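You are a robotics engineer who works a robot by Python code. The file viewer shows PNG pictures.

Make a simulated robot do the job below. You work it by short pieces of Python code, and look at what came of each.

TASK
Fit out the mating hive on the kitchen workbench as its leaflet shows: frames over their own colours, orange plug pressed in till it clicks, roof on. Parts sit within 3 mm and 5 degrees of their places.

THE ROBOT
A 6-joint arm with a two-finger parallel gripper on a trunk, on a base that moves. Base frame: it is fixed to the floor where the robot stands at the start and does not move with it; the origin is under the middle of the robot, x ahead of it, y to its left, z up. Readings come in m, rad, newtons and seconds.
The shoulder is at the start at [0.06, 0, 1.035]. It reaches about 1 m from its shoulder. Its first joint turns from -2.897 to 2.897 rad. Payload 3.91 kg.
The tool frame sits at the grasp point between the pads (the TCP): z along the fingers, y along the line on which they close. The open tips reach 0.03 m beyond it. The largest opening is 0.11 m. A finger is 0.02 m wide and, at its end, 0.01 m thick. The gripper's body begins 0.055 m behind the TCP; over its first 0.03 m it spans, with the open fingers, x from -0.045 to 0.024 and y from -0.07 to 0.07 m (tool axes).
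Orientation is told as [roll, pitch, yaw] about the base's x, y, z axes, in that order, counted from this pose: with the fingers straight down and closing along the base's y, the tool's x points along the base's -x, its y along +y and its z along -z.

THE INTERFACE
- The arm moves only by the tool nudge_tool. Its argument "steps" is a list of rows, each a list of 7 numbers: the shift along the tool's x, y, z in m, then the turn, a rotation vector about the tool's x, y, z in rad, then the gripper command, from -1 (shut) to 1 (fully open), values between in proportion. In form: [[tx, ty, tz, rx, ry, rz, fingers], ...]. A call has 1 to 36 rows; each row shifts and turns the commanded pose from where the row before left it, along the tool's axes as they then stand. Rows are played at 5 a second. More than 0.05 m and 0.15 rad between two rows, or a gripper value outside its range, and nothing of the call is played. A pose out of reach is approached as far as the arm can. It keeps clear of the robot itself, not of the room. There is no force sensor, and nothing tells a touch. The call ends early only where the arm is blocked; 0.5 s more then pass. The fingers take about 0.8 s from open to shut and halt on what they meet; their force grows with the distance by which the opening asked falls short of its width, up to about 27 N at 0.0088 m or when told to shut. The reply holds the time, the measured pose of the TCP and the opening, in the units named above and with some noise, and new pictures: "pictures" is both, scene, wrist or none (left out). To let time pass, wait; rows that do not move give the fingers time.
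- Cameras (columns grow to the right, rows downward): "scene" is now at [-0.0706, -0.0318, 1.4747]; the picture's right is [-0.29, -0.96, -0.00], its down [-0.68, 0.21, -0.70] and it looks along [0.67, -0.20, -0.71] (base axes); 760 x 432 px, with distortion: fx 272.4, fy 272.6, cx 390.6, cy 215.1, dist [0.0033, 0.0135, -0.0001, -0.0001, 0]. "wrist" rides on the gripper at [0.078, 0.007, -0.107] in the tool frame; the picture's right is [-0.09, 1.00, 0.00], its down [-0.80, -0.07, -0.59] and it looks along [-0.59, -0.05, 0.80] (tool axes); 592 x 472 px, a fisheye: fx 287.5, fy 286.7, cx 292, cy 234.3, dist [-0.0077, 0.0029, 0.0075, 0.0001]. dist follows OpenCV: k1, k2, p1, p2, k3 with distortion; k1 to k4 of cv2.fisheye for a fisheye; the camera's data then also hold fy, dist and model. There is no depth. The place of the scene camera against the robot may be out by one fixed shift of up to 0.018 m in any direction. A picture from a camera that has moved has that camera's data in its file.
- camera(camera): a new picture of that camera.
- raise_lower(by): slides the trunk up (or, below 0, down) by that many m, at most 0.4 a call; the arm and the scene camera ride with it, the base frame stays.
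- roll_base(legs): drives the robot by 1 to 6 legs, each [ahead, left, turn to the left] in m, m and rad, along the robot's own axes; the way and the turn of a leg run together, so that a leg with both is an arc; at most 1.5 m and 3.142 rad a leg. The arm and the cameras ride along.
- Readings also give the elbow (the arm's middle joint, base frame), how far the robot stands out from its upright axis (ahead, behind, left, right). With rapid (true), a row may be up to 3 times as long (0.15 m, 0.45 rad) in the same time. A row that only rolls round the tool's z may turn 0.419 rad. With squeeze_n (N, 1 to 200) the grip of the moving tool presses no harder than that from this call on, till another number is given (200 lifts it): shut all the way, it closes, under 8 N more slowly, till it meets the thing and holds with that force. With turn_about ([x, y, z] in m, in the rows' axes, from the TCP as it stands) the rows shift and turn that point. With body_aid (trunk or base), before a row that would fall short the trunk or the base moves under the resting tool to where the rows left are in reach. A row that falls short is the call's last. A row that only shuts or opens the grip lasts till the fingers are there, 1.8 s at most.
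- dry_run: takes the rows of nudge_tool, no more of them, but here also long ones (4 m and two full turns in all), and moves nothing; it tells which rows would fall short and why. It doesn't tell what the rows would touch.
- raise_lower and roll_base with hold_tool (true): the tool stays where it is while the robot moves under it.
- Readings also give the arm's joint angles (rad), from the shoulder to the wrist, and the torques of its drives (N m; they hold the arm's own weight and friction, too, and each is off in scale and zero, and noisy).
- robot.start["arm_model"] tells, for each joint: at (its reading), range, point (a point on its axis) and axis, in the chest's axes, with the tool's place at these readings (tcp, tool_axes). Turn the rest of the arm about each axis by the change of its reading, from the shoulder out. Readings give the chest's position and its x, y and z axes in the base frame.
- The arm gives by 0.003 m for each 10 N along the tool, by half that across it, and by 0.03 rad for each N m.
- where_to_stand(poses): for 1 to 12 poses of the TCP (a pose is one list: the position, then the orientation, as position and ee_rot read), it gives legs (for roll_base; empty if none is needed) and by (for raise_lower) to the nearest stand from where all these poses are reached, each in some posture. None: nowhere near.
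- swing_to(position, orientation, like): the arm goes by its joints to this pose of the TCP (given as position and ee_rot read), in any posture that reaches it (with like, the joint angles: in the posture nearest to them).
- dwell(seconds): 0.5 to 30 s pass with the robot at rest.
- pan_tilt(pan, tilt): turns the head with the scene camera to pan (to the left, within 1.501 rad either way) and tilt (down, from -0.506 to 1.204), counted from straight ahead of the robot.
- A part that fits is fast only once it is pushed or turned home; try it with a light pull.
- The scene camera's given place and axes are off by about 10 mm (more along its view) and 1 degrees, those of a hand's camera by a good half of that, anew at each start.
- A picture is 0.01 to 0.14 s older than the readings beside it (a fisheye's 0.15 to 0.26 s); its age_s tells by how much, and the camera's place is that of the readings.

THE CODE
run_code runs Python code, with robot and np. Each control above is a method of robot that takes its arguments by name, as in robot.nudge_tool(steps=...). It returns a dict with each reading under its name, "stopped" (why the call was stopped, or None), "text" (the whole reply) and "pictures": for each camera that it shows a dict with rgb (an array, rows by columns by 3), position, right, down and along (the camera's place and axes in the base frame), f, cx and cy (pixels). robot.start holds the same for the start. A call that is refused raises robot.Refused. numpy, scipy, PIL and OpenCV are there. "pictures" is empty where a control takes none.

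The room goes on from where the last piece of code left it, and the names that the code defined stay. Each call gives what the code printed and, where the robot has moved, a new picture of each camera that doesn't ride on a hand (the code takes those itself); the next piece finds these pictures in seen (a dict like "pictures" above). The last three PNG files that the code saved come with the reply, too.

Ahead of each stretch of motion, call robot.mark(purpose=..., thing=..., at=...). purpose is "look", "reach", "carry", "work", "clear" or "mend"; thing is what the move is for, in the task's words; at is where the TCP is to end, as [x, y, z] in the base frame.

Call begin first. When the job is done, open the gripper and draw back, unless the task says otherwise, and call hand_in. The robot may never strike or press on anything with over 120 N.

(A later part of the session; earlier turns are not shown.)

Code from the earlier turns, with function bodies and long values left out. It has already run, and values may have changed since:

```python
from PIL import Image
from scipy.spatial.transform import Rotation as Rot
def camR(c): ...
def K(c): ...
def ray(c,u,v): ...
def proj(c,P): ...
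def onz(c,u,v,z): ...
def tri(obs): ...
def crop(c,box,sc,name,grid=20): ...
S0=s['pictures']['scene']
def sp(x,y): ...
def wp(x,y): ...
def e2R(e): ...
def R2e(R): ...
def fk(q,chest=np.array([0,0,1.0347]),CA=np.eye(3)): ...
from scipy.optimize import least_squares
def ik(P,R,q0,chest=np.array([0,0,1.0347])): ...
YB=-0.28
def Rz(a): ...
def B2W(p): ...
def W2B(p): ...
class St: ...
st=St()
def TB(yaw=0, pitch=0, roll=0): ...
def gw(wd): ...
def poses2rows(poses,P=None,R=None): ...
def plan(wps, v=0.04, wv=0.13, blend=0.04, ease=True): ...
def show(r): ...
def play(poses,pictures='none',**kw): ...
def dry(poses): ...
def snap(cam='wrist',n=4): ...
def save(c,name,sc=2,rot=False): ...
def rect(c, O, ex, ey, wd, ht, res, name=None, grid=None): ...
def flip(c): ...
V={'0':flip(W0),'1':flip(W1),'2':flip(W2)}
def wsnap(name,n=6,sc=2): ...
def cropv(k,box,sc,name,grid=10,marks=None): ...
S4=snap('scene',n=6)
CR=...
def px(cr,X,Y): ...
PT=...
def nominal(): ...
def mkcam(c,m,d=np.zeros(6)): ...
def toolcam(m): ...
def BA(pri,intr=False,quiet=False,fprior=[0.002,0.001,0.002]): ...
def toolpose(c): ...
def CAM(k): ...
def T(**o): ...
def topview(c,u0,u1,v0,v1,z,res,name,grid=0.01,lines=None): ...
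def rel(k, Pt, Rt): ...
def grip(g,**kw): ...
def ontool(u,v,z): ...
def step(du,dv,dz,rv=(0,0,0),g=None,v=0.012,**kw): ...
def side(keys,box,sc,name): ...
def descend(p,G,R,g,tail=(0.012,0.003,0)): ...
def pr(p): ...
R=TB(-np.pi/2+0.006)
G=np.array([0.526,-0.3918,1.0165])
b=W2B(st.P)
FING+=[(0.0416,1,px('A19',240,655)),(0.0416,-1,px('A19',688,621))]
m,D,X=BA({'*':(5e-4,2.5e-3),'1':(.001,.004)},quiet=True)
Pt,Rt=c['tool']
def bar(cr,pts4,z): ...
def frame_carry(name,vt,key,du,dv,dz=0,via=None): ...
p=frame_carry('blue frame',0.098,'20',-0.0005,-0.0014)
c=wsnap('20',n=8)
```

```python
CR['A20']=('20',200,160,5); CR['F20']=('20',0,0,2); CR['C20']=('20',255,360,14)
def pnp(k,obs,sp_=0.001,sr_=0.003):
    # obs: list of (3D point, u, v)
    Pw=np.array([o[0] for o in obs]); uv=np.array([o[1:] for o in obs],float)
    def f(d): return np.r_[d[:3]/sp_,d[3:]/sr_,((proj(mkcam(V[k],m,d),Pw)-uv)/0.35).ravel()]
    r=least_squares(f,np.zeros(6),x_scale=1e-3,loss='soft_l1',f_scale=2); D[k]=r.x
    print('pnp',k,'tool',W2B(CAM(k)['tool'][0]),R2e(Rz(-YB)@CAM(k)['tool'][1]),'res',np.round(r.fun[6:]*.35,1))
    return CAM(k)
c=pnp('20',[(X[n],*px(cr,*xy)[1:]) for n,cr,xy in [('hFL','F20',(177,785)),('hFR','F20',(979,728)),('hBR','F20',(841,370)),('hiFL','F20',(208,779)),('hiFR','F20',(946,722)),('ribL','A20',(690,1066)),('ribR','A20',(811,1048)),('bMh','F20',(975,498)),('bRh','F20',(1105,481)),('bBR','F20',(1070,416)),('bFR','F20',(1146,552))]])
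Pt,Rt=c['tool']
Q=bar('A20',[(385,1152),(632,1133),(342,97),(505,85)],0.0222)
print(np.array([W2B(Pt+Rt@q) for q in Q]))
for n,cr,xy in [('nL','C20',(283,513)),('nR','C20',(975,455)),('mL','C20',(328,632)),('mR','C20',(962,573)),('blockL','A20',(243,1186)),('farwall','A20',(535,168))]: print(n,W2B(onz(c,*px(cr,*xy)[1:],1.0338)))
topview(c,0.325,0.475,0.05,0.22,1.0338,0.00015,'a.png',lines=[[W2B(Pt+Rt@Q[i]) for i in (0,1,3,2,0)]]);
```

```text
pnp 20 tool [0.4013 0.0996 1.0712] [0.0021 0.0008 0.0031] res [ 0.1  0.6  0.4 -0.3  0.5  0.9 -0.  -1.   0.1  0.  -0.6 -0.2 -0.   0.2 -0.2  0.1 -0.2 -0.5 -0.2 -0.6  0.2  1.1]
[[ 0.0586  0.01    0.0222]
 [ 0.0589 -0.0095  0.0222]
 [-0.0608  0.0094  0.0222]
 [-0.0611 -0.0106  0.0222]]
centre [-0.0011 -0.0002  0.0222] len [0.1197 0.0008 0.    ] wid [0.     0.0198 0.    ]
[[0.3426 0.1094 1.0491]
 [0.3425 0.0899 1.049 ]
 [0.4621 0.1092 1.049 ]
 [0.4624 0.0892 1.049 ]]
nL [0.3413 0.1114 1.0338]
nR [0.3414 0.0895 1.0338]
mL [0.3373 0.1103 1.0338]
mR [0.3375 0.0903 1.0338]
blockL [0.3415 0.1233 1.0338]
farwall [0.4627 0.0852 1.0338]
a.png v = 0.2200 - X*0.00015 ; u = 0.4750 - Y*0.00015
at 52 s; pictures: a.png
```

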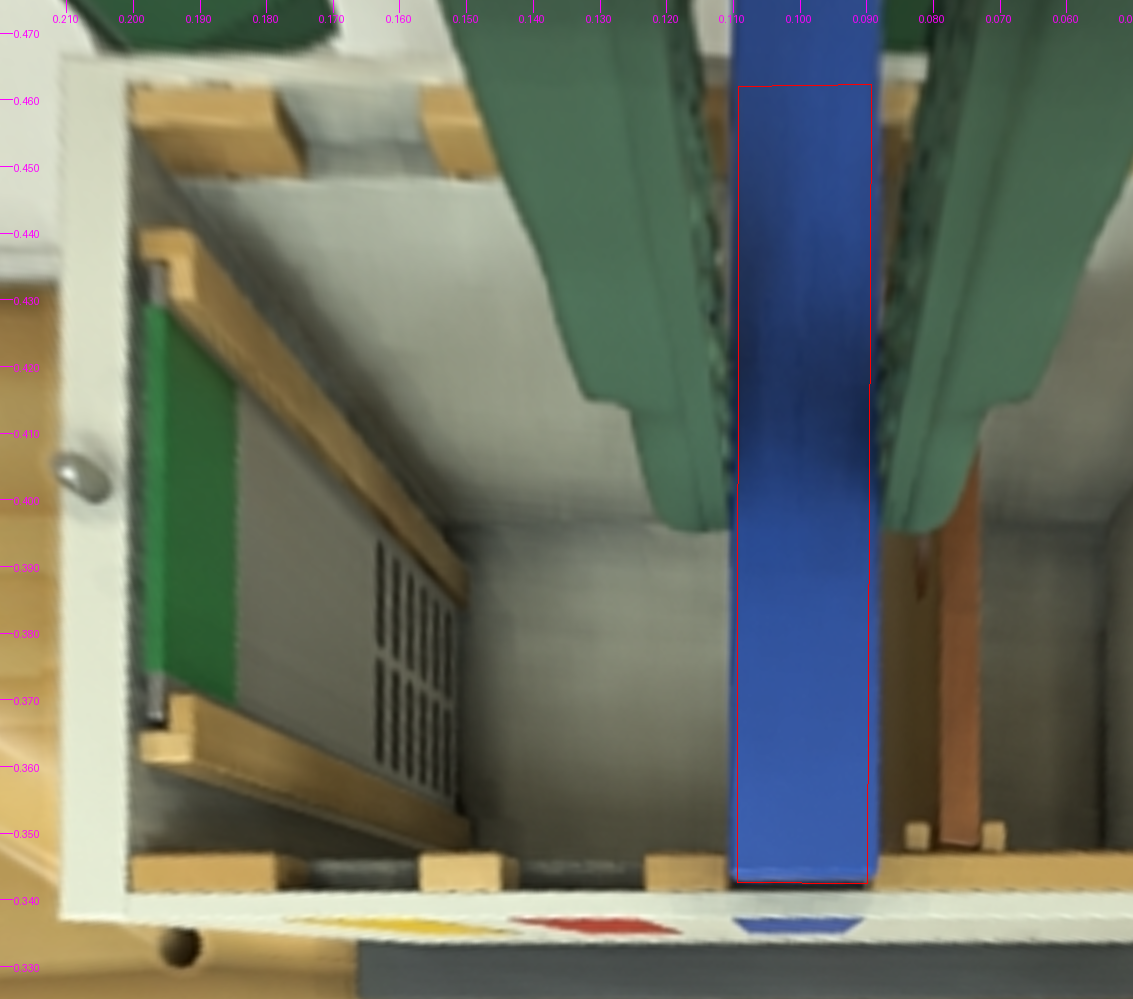

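```python
def seat(du,dv,dyaw,dz):
    P=st.P+B2W([du,dv,0]); R=Rz(dyaw)@st.R
    play([(P+[0,0,-f*dz],R,-1) for f in (0.1,0.35,0.65,0.9,1.0)])
seat(-0.0004,0.0009,0.004,0.0148)
c=wsnap('21',n=6); side(['20','21'],(255,160,345,420),6,'c.png');
```

```text
t 53.4 stop None B [0.4009 0.1007 1.0556] eul [0.002 0.    0.014] w 0.0189 errB mm [-0.3  1.8  0.4] rot err [0.002 0.    0.005]
   q [-0.145, 0.222, 0.0, 1.808, 0.002, 1.11, 0.41] tau [1.0, -9.94, 1.33, -8.28, -0.9, -0.05, -0.13] chest [0.0006, 0.0, 1.0342]
None px = 255 + X/6 - .5, 160 + Y/6 - .5
None px = 255 + X/6 - .5, 160 + Y/6 - .5
at 53 s; pictures: scene, w.png, c.png
```

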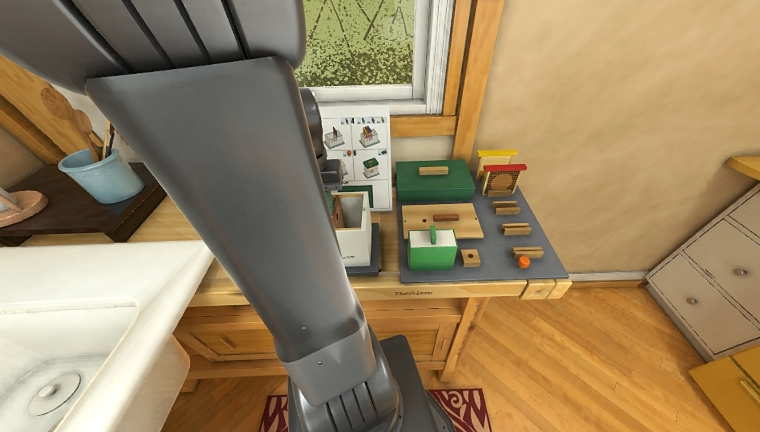

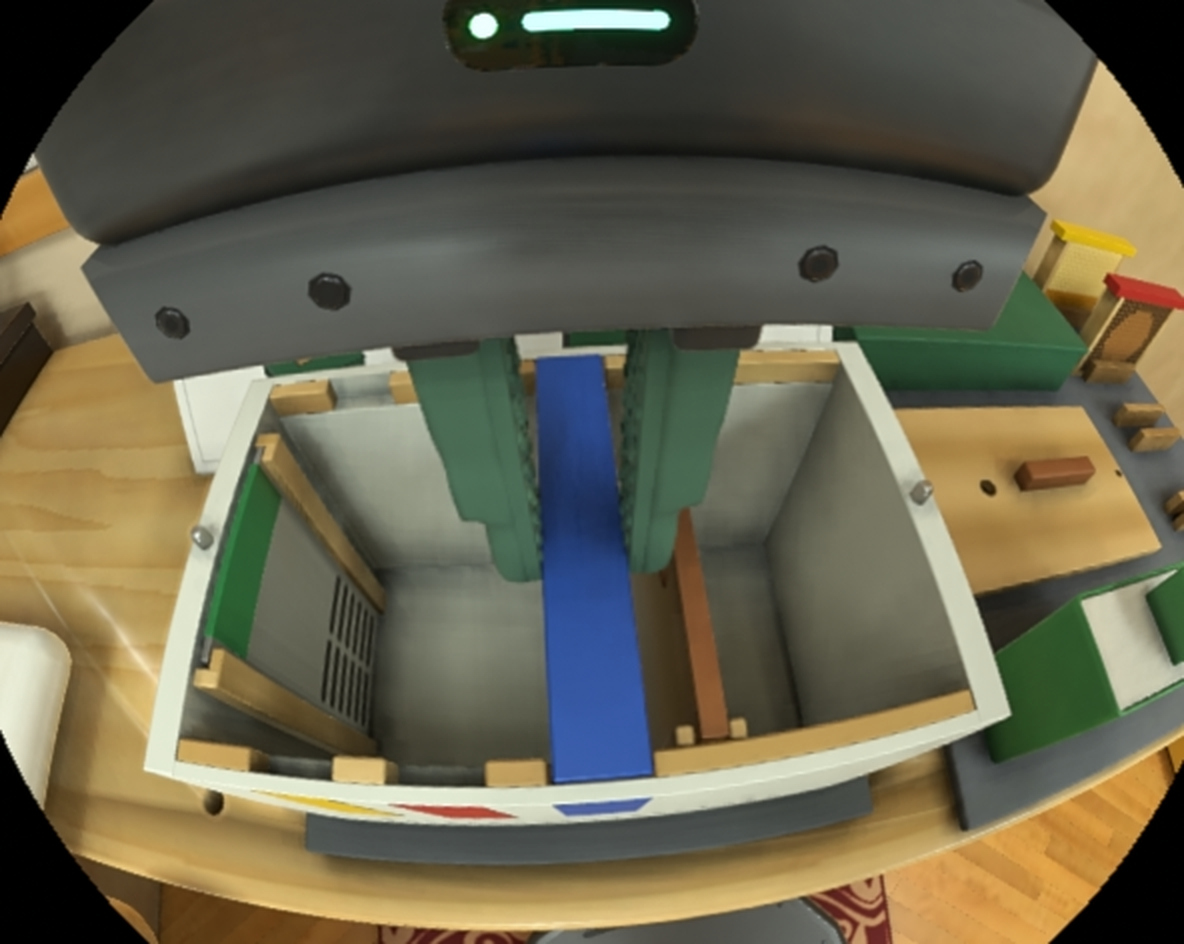

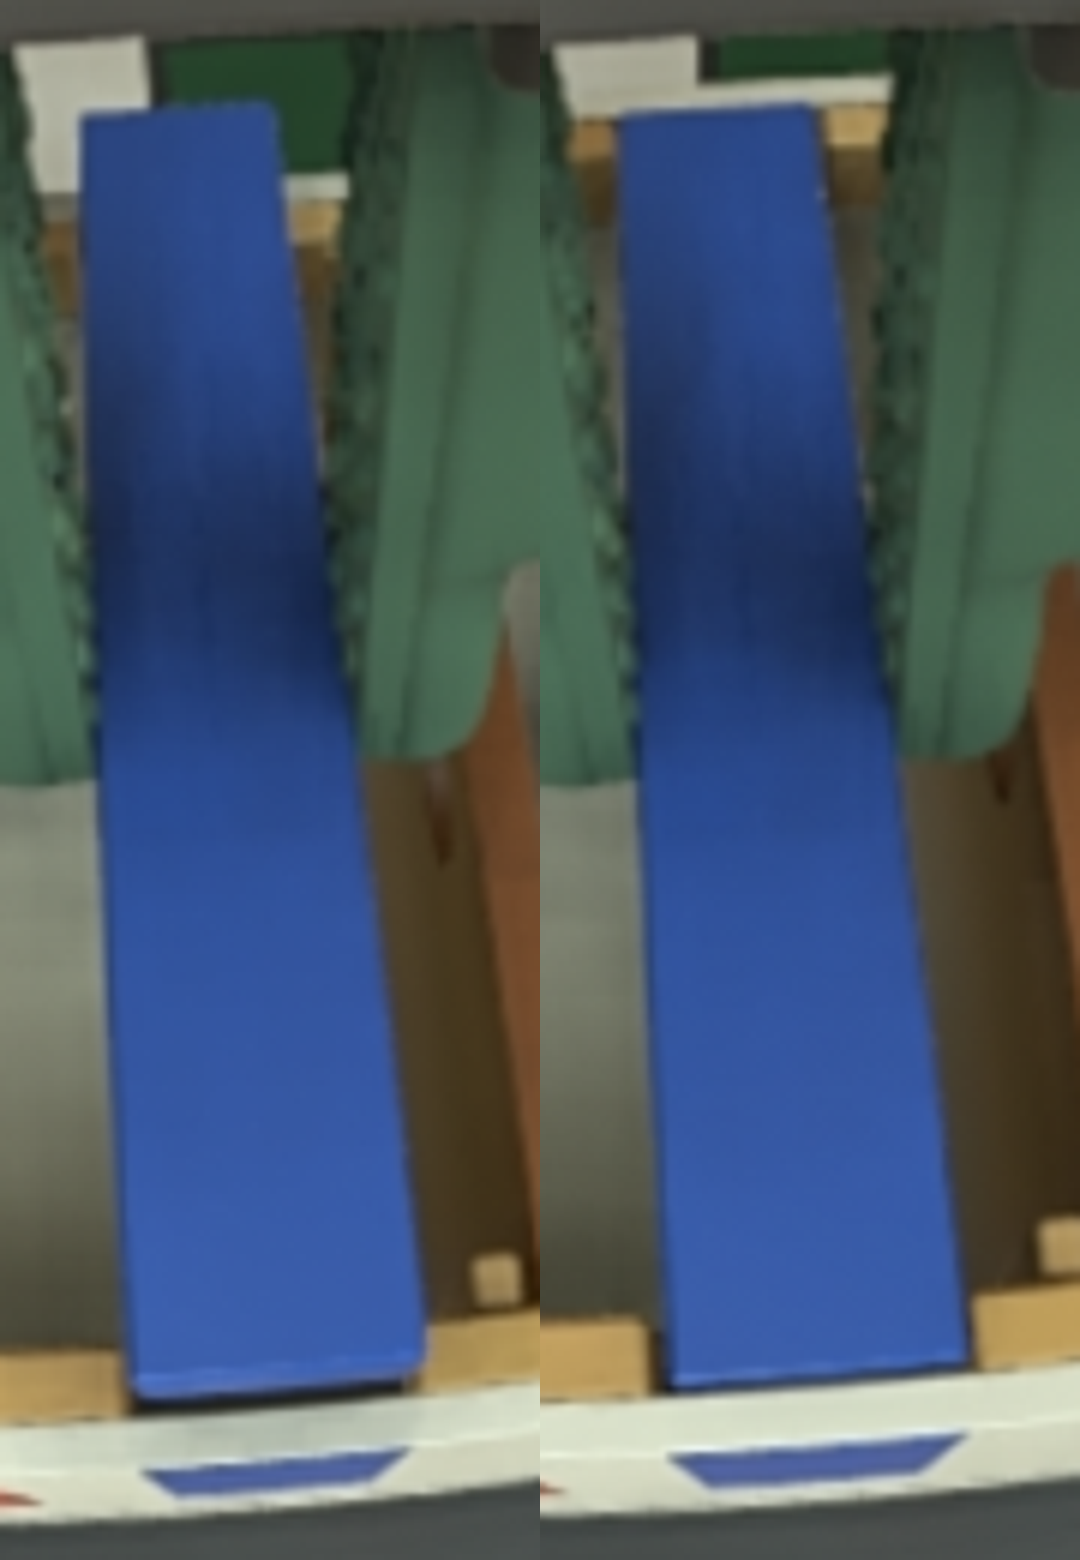

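```python
robot.mark(purpose='clear',thing='blue frame',at=list(map(float,st.P+[0,0,0.04])))
grip(gw(0.024)); c=wsnap('22',n=6); side(['21','22'],(255,160,345,420),6,'c.png')
def goto_frame(name,G,via=None,run=True):
    R=TB(-np.pi/2+0.006); b=W2B(st.P); g0=st.g
    p=plan([(B2W(b+[0,0,0.055]),st.R,g0),via or (B2W([G[0]-0.01,-0.374,1.088]),R,gw(0.045)),(B2W([G[0],G[1],1.058]),R,gw(0.045)),(B2W(G),R,gw(0.042))],blend=0.028)
    p=descend(p,G,R,gw(0.042))
    return p
G=np.array([0.6051,-0.3932,1.0158]); p=goto_frame('red frame',G); pr(p); dry(p)
```

```text
t 54.2 stop None B [0.4004 0.1003 1.0555] eul [0.002 0.    0.014] w 0.0239 errB mm [-0.8  1.4  0.3] rot err [0.002 0.    0.005]
   q [-0.147, 0.222, 0.0, 1.81, 0.002, 1.11, 0.412] tau [1.33, -9.92, 1.17, -7.36, -1.03, 0.08, -0.08] chest [0.0005, 0.0002, 1.0342]
None px = 255 + X/6 - .5, 160 + Y/6 - .5
None px = 255 + X/6 - .5, 160 + Y/6 - .5
[[ 0.4012  0.0989  1.0747  0.009   0.024 ]
 [ 0.4045  0.0909  1.1045 -0.0013  0.0241]
 [ 0.4172  0.0598  1.1084 -0.121   0.0257]
 [ 0.432   0.0239  1.1067 -0.2407  0.0273]
 [ 0.4467 -0.0121  1.105  -0.3603  0.0289]
 [ 0.4615 -0.048   1.1033 -0.48    0.0305]
 [ 0.4762 -0.084   1.1016 -0.5997  0.0321]
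 [ 0.4909 -0.12    1.0999 -0.7194  0.0337]
 [ 0.5057 -0.1559  1.0982 -0.839   0.0353]
 [ 0.5204 -0.1919  1.0965 -0.9587  0.0369]
 [ 0.5352 -0.2278  1.0949 -1.0784  0.0385]
 [ 0.5499 -0.2638  1.0932 -1.1981  0.0401]
 [ 0.5647 -0.2998  1.0915 -1.3178  0.0417]
 [ 0.5794 -0.3357  1.0898 -1.4374  0.0433]
 [ 0.5938 -0.3703  1.0855 -1.5571  0.0449]
 [ 0.6038 -0.3906  1.0577 -1.5648  0.045 ]
 [ 0.6051 -0.3932  1.0278 -1.5648  0.042 ]
 [ 0.6051 -0.3932  1.0188 -1.5648  0.042 ]
 [ 0.6051 -0.3932  1.0158 -1.5648  0.042 ]]
19 rows; max 0.03890272673054689 0.1196758204875273
every row is in reach
0 [0.4012 0.0989 1.0747] [-0.14  0.19  0.    1.78  0.    1.17  0.41] 0.0
4 [ 0.4467 -0.0121  1.105 ] [0.19 0.24 0.   1.63 0.   1.27 0.45] 0.0
8 [ 0.5057 -0.1559  1.0982] [0.52 0.45 0.   1.38 0.   1.31 0.6 ] 0.0
12 [ 0.5647 -0.2998  1.0915] [0.73 0.71 0.   0.98 0.   1.44 0.87] 0.0
16 [ 0.6051 -0.3932  1.0278] [0.83 0.98 0.   0.69 0.   1.47 1.02] 0.0
18 [ 0.6051 -0.3932  1.0158] [0.83 0.98 0.   0.71 0.   1.45 1.02] 0.0
at 54 s; pictures: scene, w.png, c.png
```

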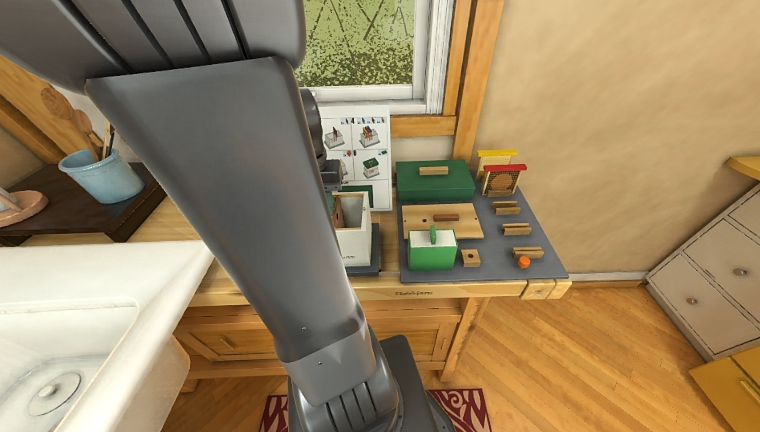

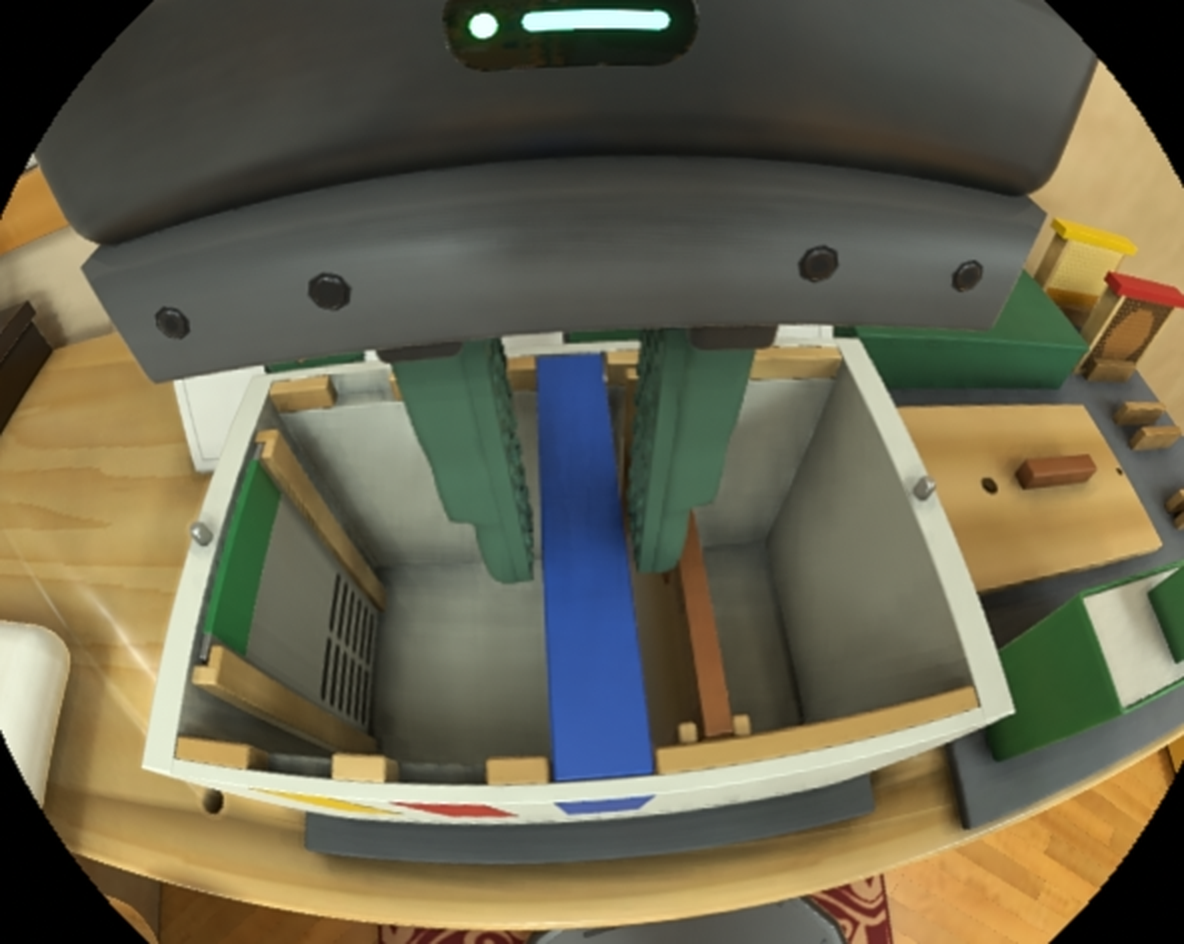

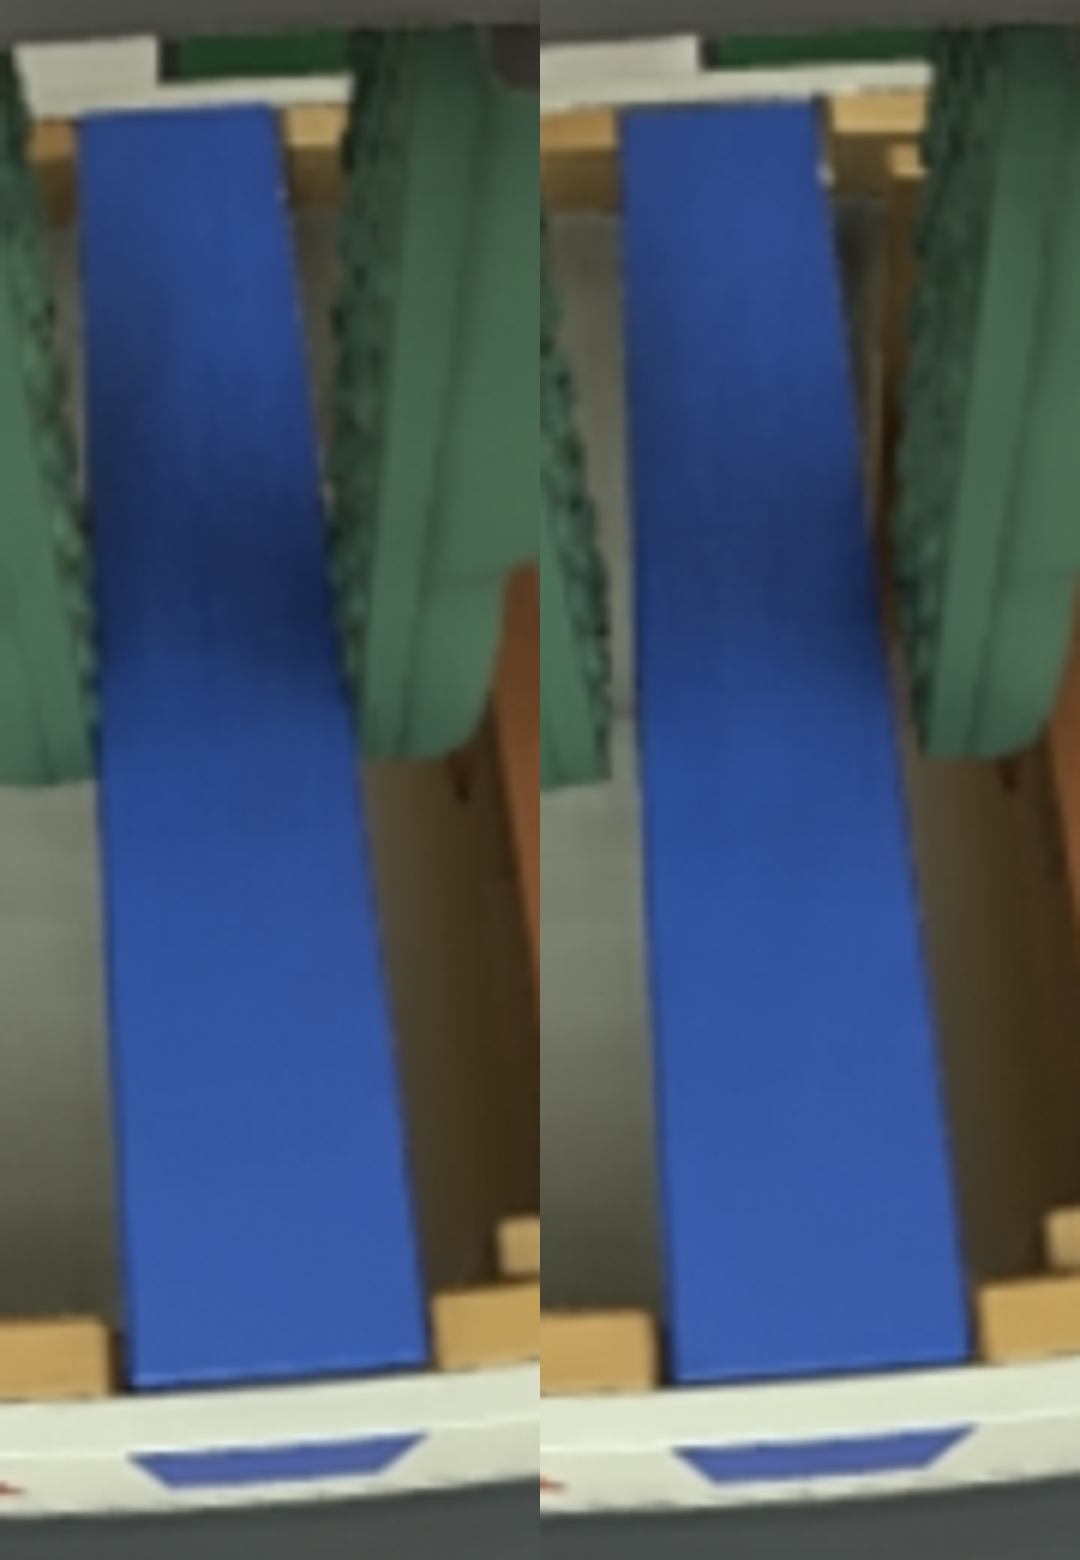

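```python
robot.mark(purpose='reach',thing='red frame',at=list(map(float,B2W(G))))
play(p); c=wsnap('23'); cropv('23',(200,160,390,440),5,'a.png');
```

```text
t 59.1 stop None B [ 0.6056 -0.3928  1.0162] eul [ 0.002  0.001 -1.564] w 0.0418 errB mm [0.5 0.4 0.4] rot err [ 0.001  -0.002   0.0008]
   q [0.826, 0.972, 0.0, 0.724, 0.0, 1.44, 1.018] tau [1.06, -27.97, 1.23, -9.17, -1.0, -0.04, -0.13] chest [0.0018, -0.0014, 1.0349]
a.png px = 200 + X/5 - .5, 160 + Y/5 - .5
at 59 s; pictures: scene, w.png, a.png
```

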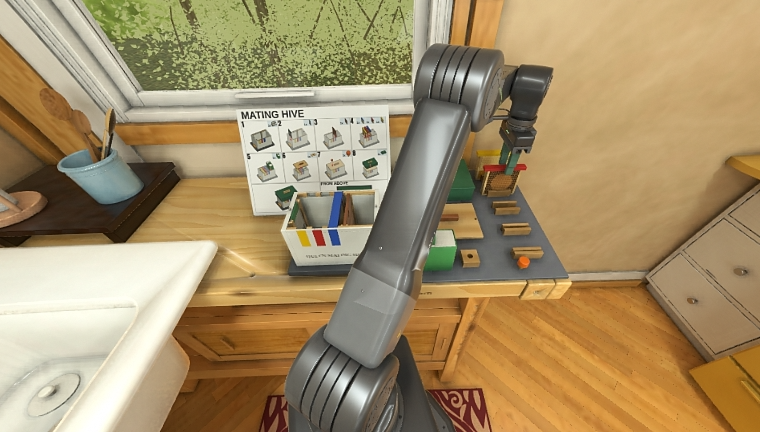

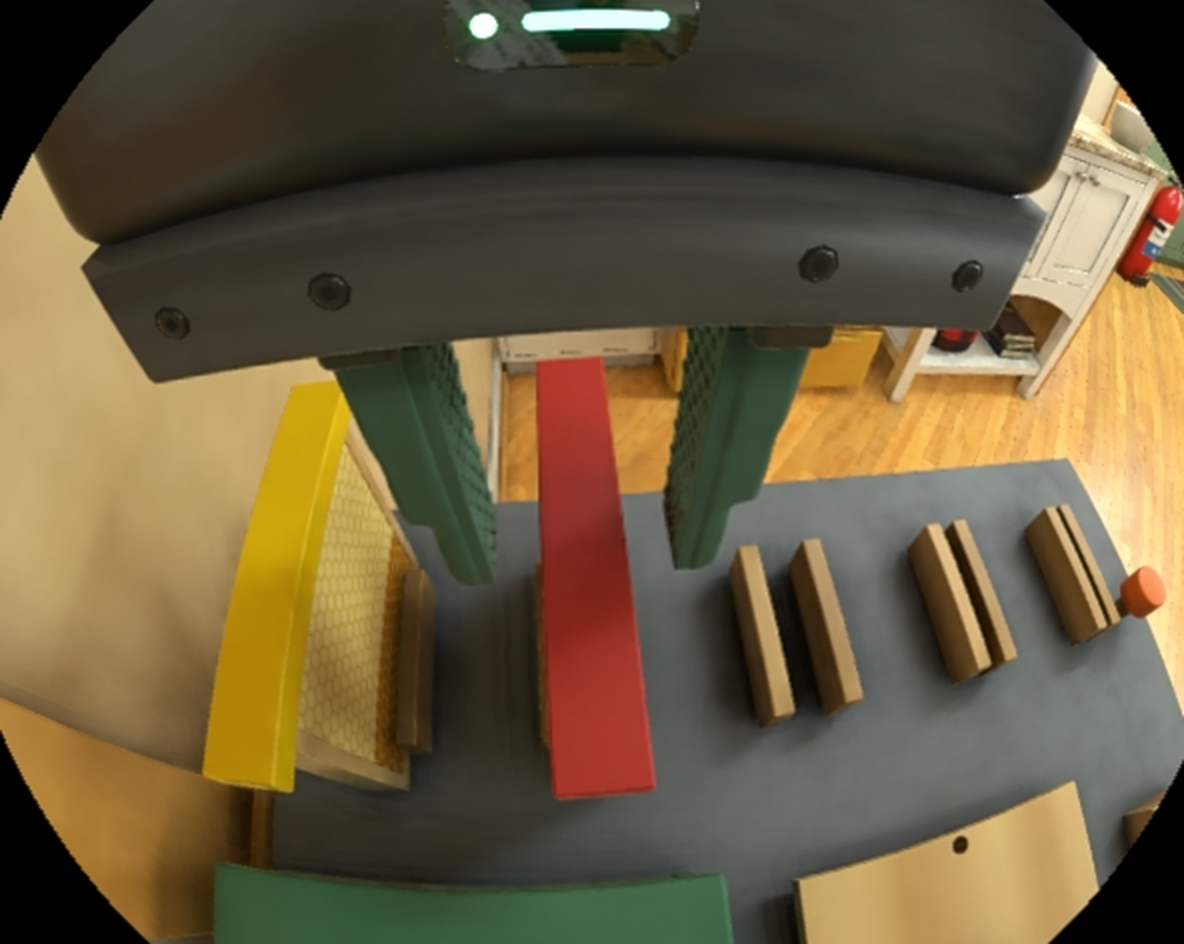

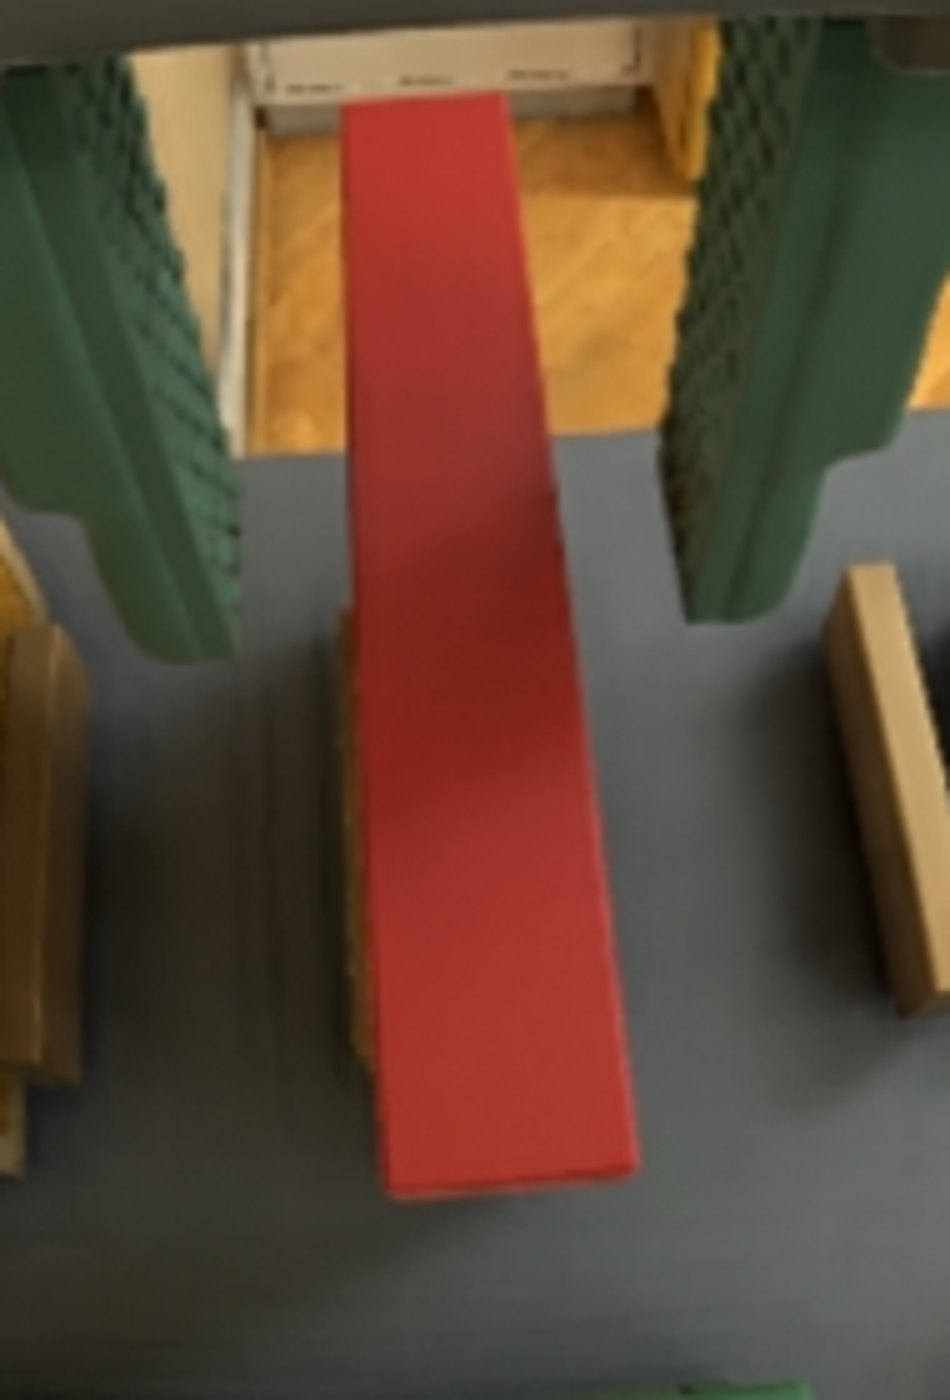

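```python
S23=snap('scene',n=6)
a=cropv(S4,(230,95,470,300),4,None); b=cropv(S23,(230,95,470,300),4,None)
o=Image.new('RGB',(a.width*2,a.height)); o.paste(a,(0,0)); o.paste(b,(a.width,0)); o.save('a.png')
cropv(S23,(265,175,395,290),11,'b.png')
print(S4['position'],S23['position'],S4['along'],S23['along'])
print(st.last['text'])
```

```text
None px = 230 + X/4 - .5, 95 + Y/4 - .5
None px = 230 + X/4 - .5, 95 + Y/4 - .5
b.png px = 265 + X/11 - .5, 175 + Y/11 - .5
[-0.0701 -0.0322  1.4747] [-0.0687 -0.033   1.4747] [ 0.6714 -0.2027 -0.7128] [ 0.6707 -0.2023 -0.7136]
time: 59.1
position: [0.4735, -0.5449, 1.0162]
ee_rot: [0.002, 0.001, -1.844]
gripper_width: 0.0418
joint angles: [0.826, 0.972, 0.0, 0.724, 0.0, 1.44, 1.018]
joint torques: [1.06, -27.97, 1.23, -9.17, -1.0, -0.04, -0.13]
elbow: [0.2819, -0.2405, 1.3206]
joints allow a turn about the tool's z of: [1.92, -4.014]
trunk travel left (down, up): [-0.45, 0.09]
robot x, y, heading: [-0.0014, -0.0011, -0.003]
stands out: [0.571, 0.28, 0.28, 0.595]
chest position: [0.0018, -0.0014, 1.0349]
chest axes: [[1.0, 0.0, -0.0011], [0.0, 1.0, 0.0019], [0.0011, -0.0019, 1.0]]
head pan, tilt: [-0.295, 0.792]
at 59 s; pictures: a.png, b.png
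```

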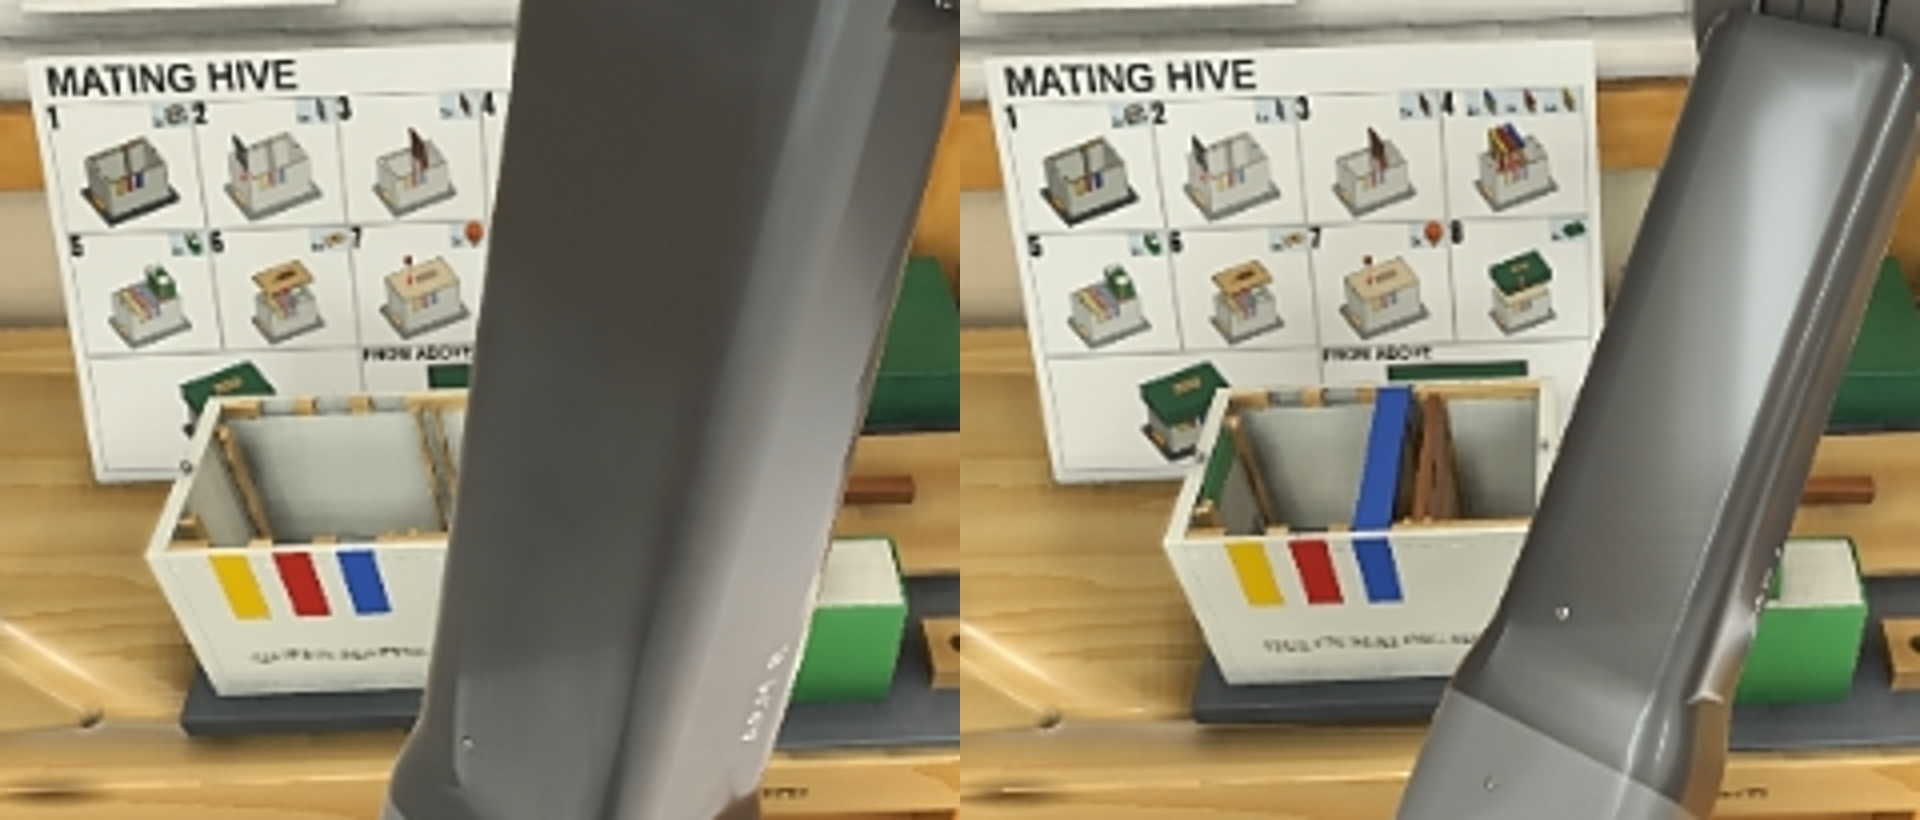

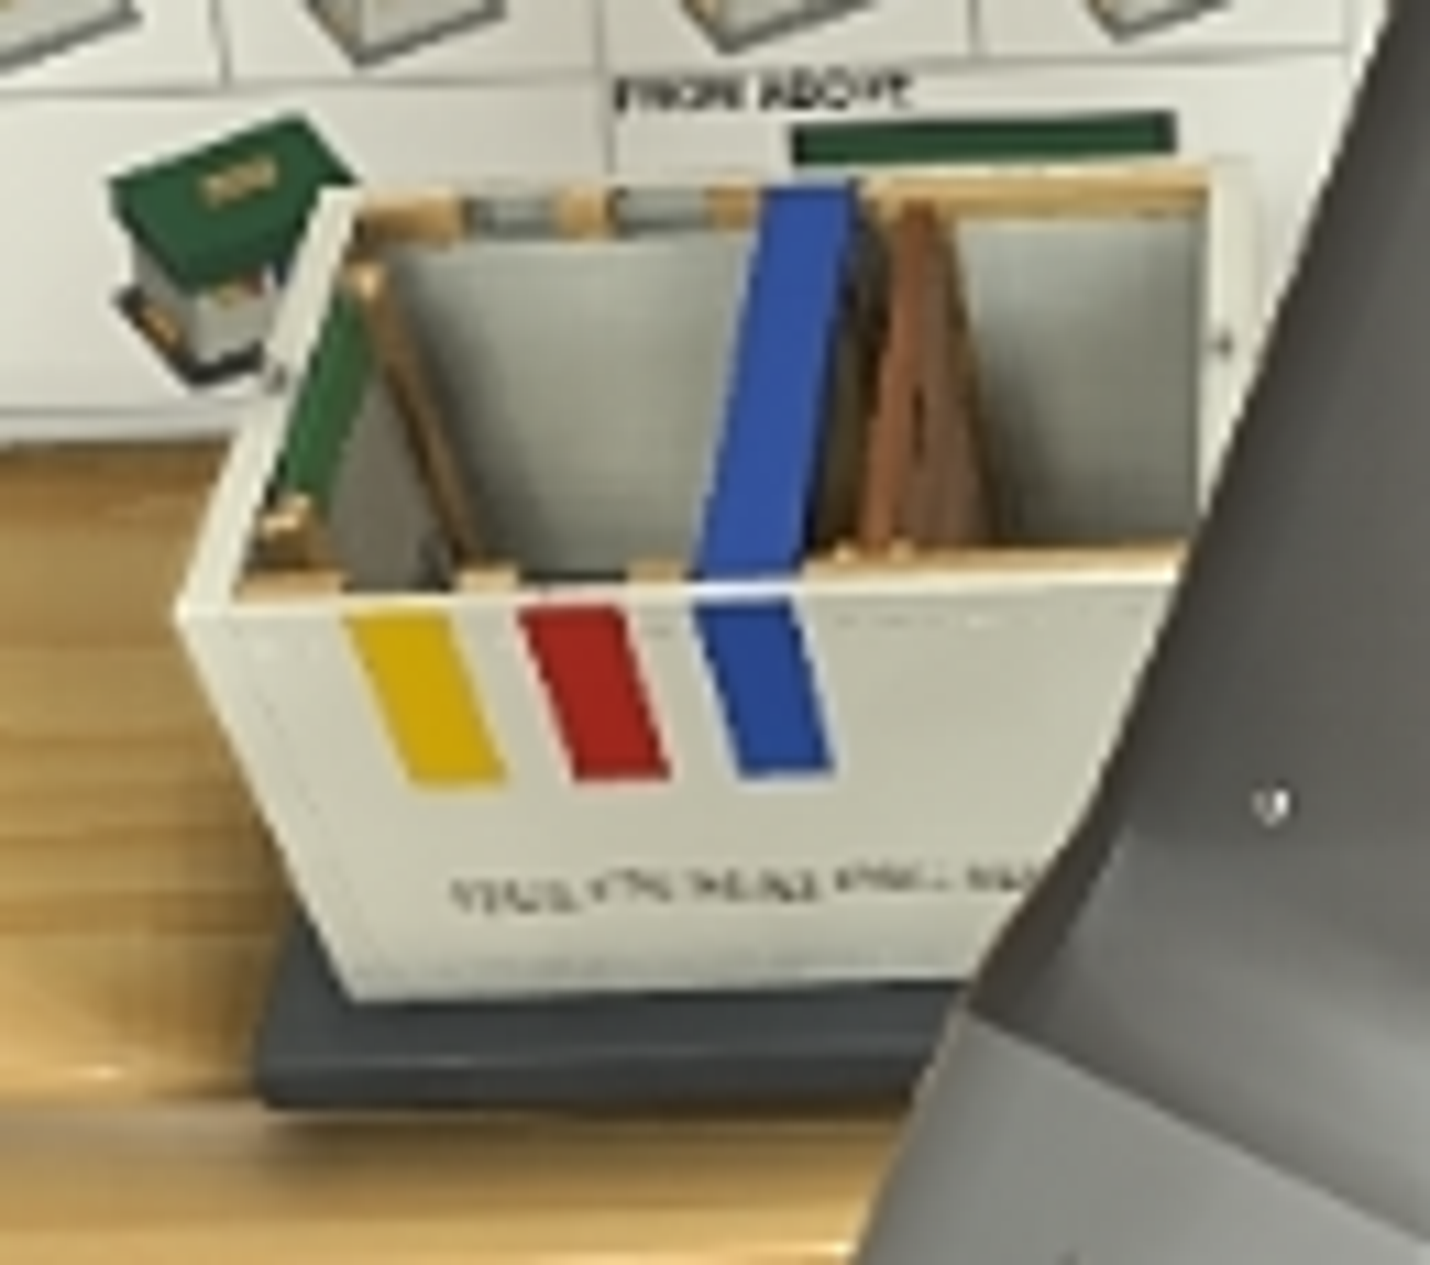

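```python
# calibrate the head camera on known points (first pictures), then locate the hive now
sobs=[(S0,X[n],sp(*xy)) for n,xy in dict(blk=(1001,662),bMh=(816,521),bRh=(1021,514),bLh=(738,523),bFR=(1053,588),bBR=(1007,453),dBL=(1142,438),dBR=(1323,433),rFR=(1018,389),rFL=(707,401)).items()]
sobs+=[(S4,X[n],(230+xy[0]/7-.5,95+xy[1]/7-.5)) for n,xy in dict(hFL=(256,970),hBL=(367,697),pinL=(326,817),hiFL=(298,958)).items()]
def scam(c,x):
    o=dict(c); Rc=Rot.from_rotvec(x[3:]).as_matrix()@camR(c); o['position']=c['position']+x[:3]; o['right'],o['down'],o['along']=Rc.T; return o
r=least_squares(lambda x: np.r_[x[:3]/0.015,x[3:]/0.02,np.concatenate([(proj(scam(c,x),P)[0]-uv)/0.4 for c,P,uv in sobs])],np.zeros(6),x_scale=1e-3,loss='soft_l1'); xs=r.x; print(xs,np.round(r.fun[6:]*.4,1))
sc=scam(S23,xs)
def s23(X_,Y_): return 265+X_/11-.5,175+Y_/11-.5
for n,xy,z in [('hFL',(174,610),1.034),('hBL',(325,188),1.034),('pinL',(272,378),1.037),('pinR',(1222,344),1.037),('ribL',(846,555),1.032),('ribR',(902,552),1.032),('hiFL',(232,598),1.034),('hiBR',(1210,171),1.034)]:
    P=W2B(onz(sc,*s23(*xy),z)); print(n,P,P-W2B(X[n]))
for n,xy in [('plug',(523.5,260.5))]: print(W2B(onz(sc,*xy,0.924)))
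CR['A23']=('23',200,160,5); CR['F23']=('23',0,0,2)
c=pnp('23',[(X[n],*px('F23',*xy)[1:]) for n,xy in dict(bRh=(961,845),bBR=(799,880),bFR=(1074,782),yBL=(203,775),yBR=(291,387),plug=(1151,586)).items()]+[(X['rdBL'],*px('A23',386,1190)[1:]),(X['rdBR'],*px('A23',341,101)[1:])])
Q=bar('A23',[(386,1190),(640,1170),(341,101),(505,91)],0.0205)
print('post', W2B(onz(c,*px('F23',252,786)[1:],0.893)),W2B(onz(c,*px('F23',250,862)[1:],0.893)))
```

```text
[ 0.0064 -0.0045 -0.0095  0.0158 -0.0127 -0.0089] [-0.3  0.1 -0.1  0.   0.1  0.  -0.   0.1  0.1 -0.6  0.1 -0.3  0.2  0.2 -1.4 -0.2  0.1  0.4  1.   0.2  0.1  0.1 -0.4 -0.5  0.5 -0.3 -0.5  0.3]
hFL [0.3457 0.1826 1.034 ] [ 0.0089 -0.0281 -0.    ]
hBL [0.4726 0.182  1.034 ] [ 0.0094 -0.0284 -0.0023]
pinL [0.4076 0.1775 1.037 ] [ 0.0063 -0.028   0.    ]
pinR [ 0.4091 -0.0207  1.037 ] [ 0.0068 -0.0282  0.001 ]
ribL [0.3567 0.0533 1.032 ] [ 0.0065 -0.0291  0.0003]
ribR [0.3571 0.0422 1.032 ] [ 0.007  -0.0284 -0.    ]
hiFL [0.3484 0.172  1.034 ] [ 0.0076 -0.0285  0.0001]
hiBR [ 0.4692 -0.0169  1.034 ] [ 0.006  -0.0282  0.0016]
[ 0.3242 -0.3667  0.924 ]
pnp 23 tool [ 0.6057 -0.3931  1.0159] [ 0.0022 -0.002  -1.5641] res [-0.2  0.2 -0.2  0.7  0.3 -0.6  0.3 -0.5  0.8 -0.7 -0.4 -0.5  0.1  1.3 -0.5  0.1]
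[[ 0.0619  0.01    0.0205]
 [ 0.0621 -0.0096  0.0205]
 [-0.0582  0.0094  0.0205]
 [-0.0581 -0.0103  0.0205]]
centre [ 0.002  -0.0001  0.0205] len [0.1202 0.0006 0.    ] wid [-0.0002  0.0197  0.    ]
post [ 0.7466 -0.3382  0.893 ] [ 0.7455 -0.306   0.893 ]
at 59 s; pictures: none, as the robot has not moved
```

```python
def frame_carry(name,H,du,dv,dz=0,lift=0.065,via=None):
    P=st.P+B2W([du,dv,dz]); play([(P,st.R,gw(0.032)),(P,st.R,-1.0)])
    assert 0.015<st.last['gripper_width']<0.022
    R=TB(0.008)
    robot.mark(purpose='carry',thing=name,at=list(map(float,B2W([H[0],H[1],1.055]))))
    b=W2B(st.P)
    wps=[(B2W(b+[0,0,lift]),st.R,-1),via or (B2W([b[0]-0.055,-0.29,1.175]),TB(-1.25),-1),(B2W([H[0]+0.003,H[1]-0.02,1.19]),R,-1),(B2W([H[0],H[1],1.165]),R,-1)]
    return plan(wps,blend=0.03)
p=frame_carry('red frame',[0.4095,0.1045],0,0.002); pr(p)
play(p); c=wsnap('24',n=8); cropv('24',(170,230,450,430),5,'a.png');
```

```text
t 60.1 stop None B [ 0.6057 -0.3897  1.0174] eul [-0.004 -0.001 -1.562] w 0.0194 errB mm [0.6 1.5 1.6] rot err [-0.001   0.004   0.0028]
   q [0.822, 0.969, 0.0, 0.731, -0.002, 1.443, 1.021] tau [1.6, -27.32, 1.29, -9.41, -1.08, -0.06, -0.13] chest [0.0017, -0.0013, 1.0349]
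[[ 0.6051 -0.3912  1.0352 -1.5648  0.    ]
 [ 0.6034 -0.3881  1.0724 -1.5648  0.    ]
 [ 0.5932 -0.3693  1.1012 -1.4967  0.    ]
 [ 0.5788 -0.3429  1.1258 -1.4145  0.    ]
 [ 0.5645 -0.3164  1.1504 -1.3323  0.    ]
 [ 0.5503 -0.2881  1.1705 -1.25    0.    ]
 [ 0.5367 -0.2536  1.1765 -1.1276  0.    ]
 [ 0.5233 -0.2171  1.1779 -1.0051  0.    ]
 [ 0.5099 -0.1806  1.1794 -0.8827  0.    ]
 [ 0.4965 -0.1442  1.1808 -0.7602  0.    ]
 [ 0.4831 -0.1077  1.1823 -0.6377  0.    ]
 [ 0.4697 -0.0713  1.1838 -0.5153  0.    ]
 [ 0.4563 -0.0348  1.1852 -0.3928  0.    ]
 [ 0.4429  0.0016  1.1867 -0.2703  0.    ]
 [ 0.4295  0.0381  1.1881 -0.1479  0.    ]
 [ 0.4163  0.0744  1.1892 -0.0254  0.    ]
 [ 0.4108  0.096   1.1756  0.008   0.    ]
 [ 0.4095  0.1045  1.165   0.008   0.    ]]
t 64.8 stop None B [0.4078 0.1086 1.1662] eul [ 0.002 -0.003  0.01 ] w 0.0194 errB mm [-1.7  4.1  1.2] rot err [ 0.002 -0.003  0.002]
   q [-0.154, 0.126, 0.0, 1.574, 0.002, 1.438, 0.424] tau [0.96, -8.72, 1.34, -10.0, -1.1, 0.15, -0.1] chest [0.0011, -0.0006, 1.0348]
a.png px = 170 + X/5 - .5, 230 + Y/5 - .5
at 65 s; pictures: scene, w.png, a.png
```

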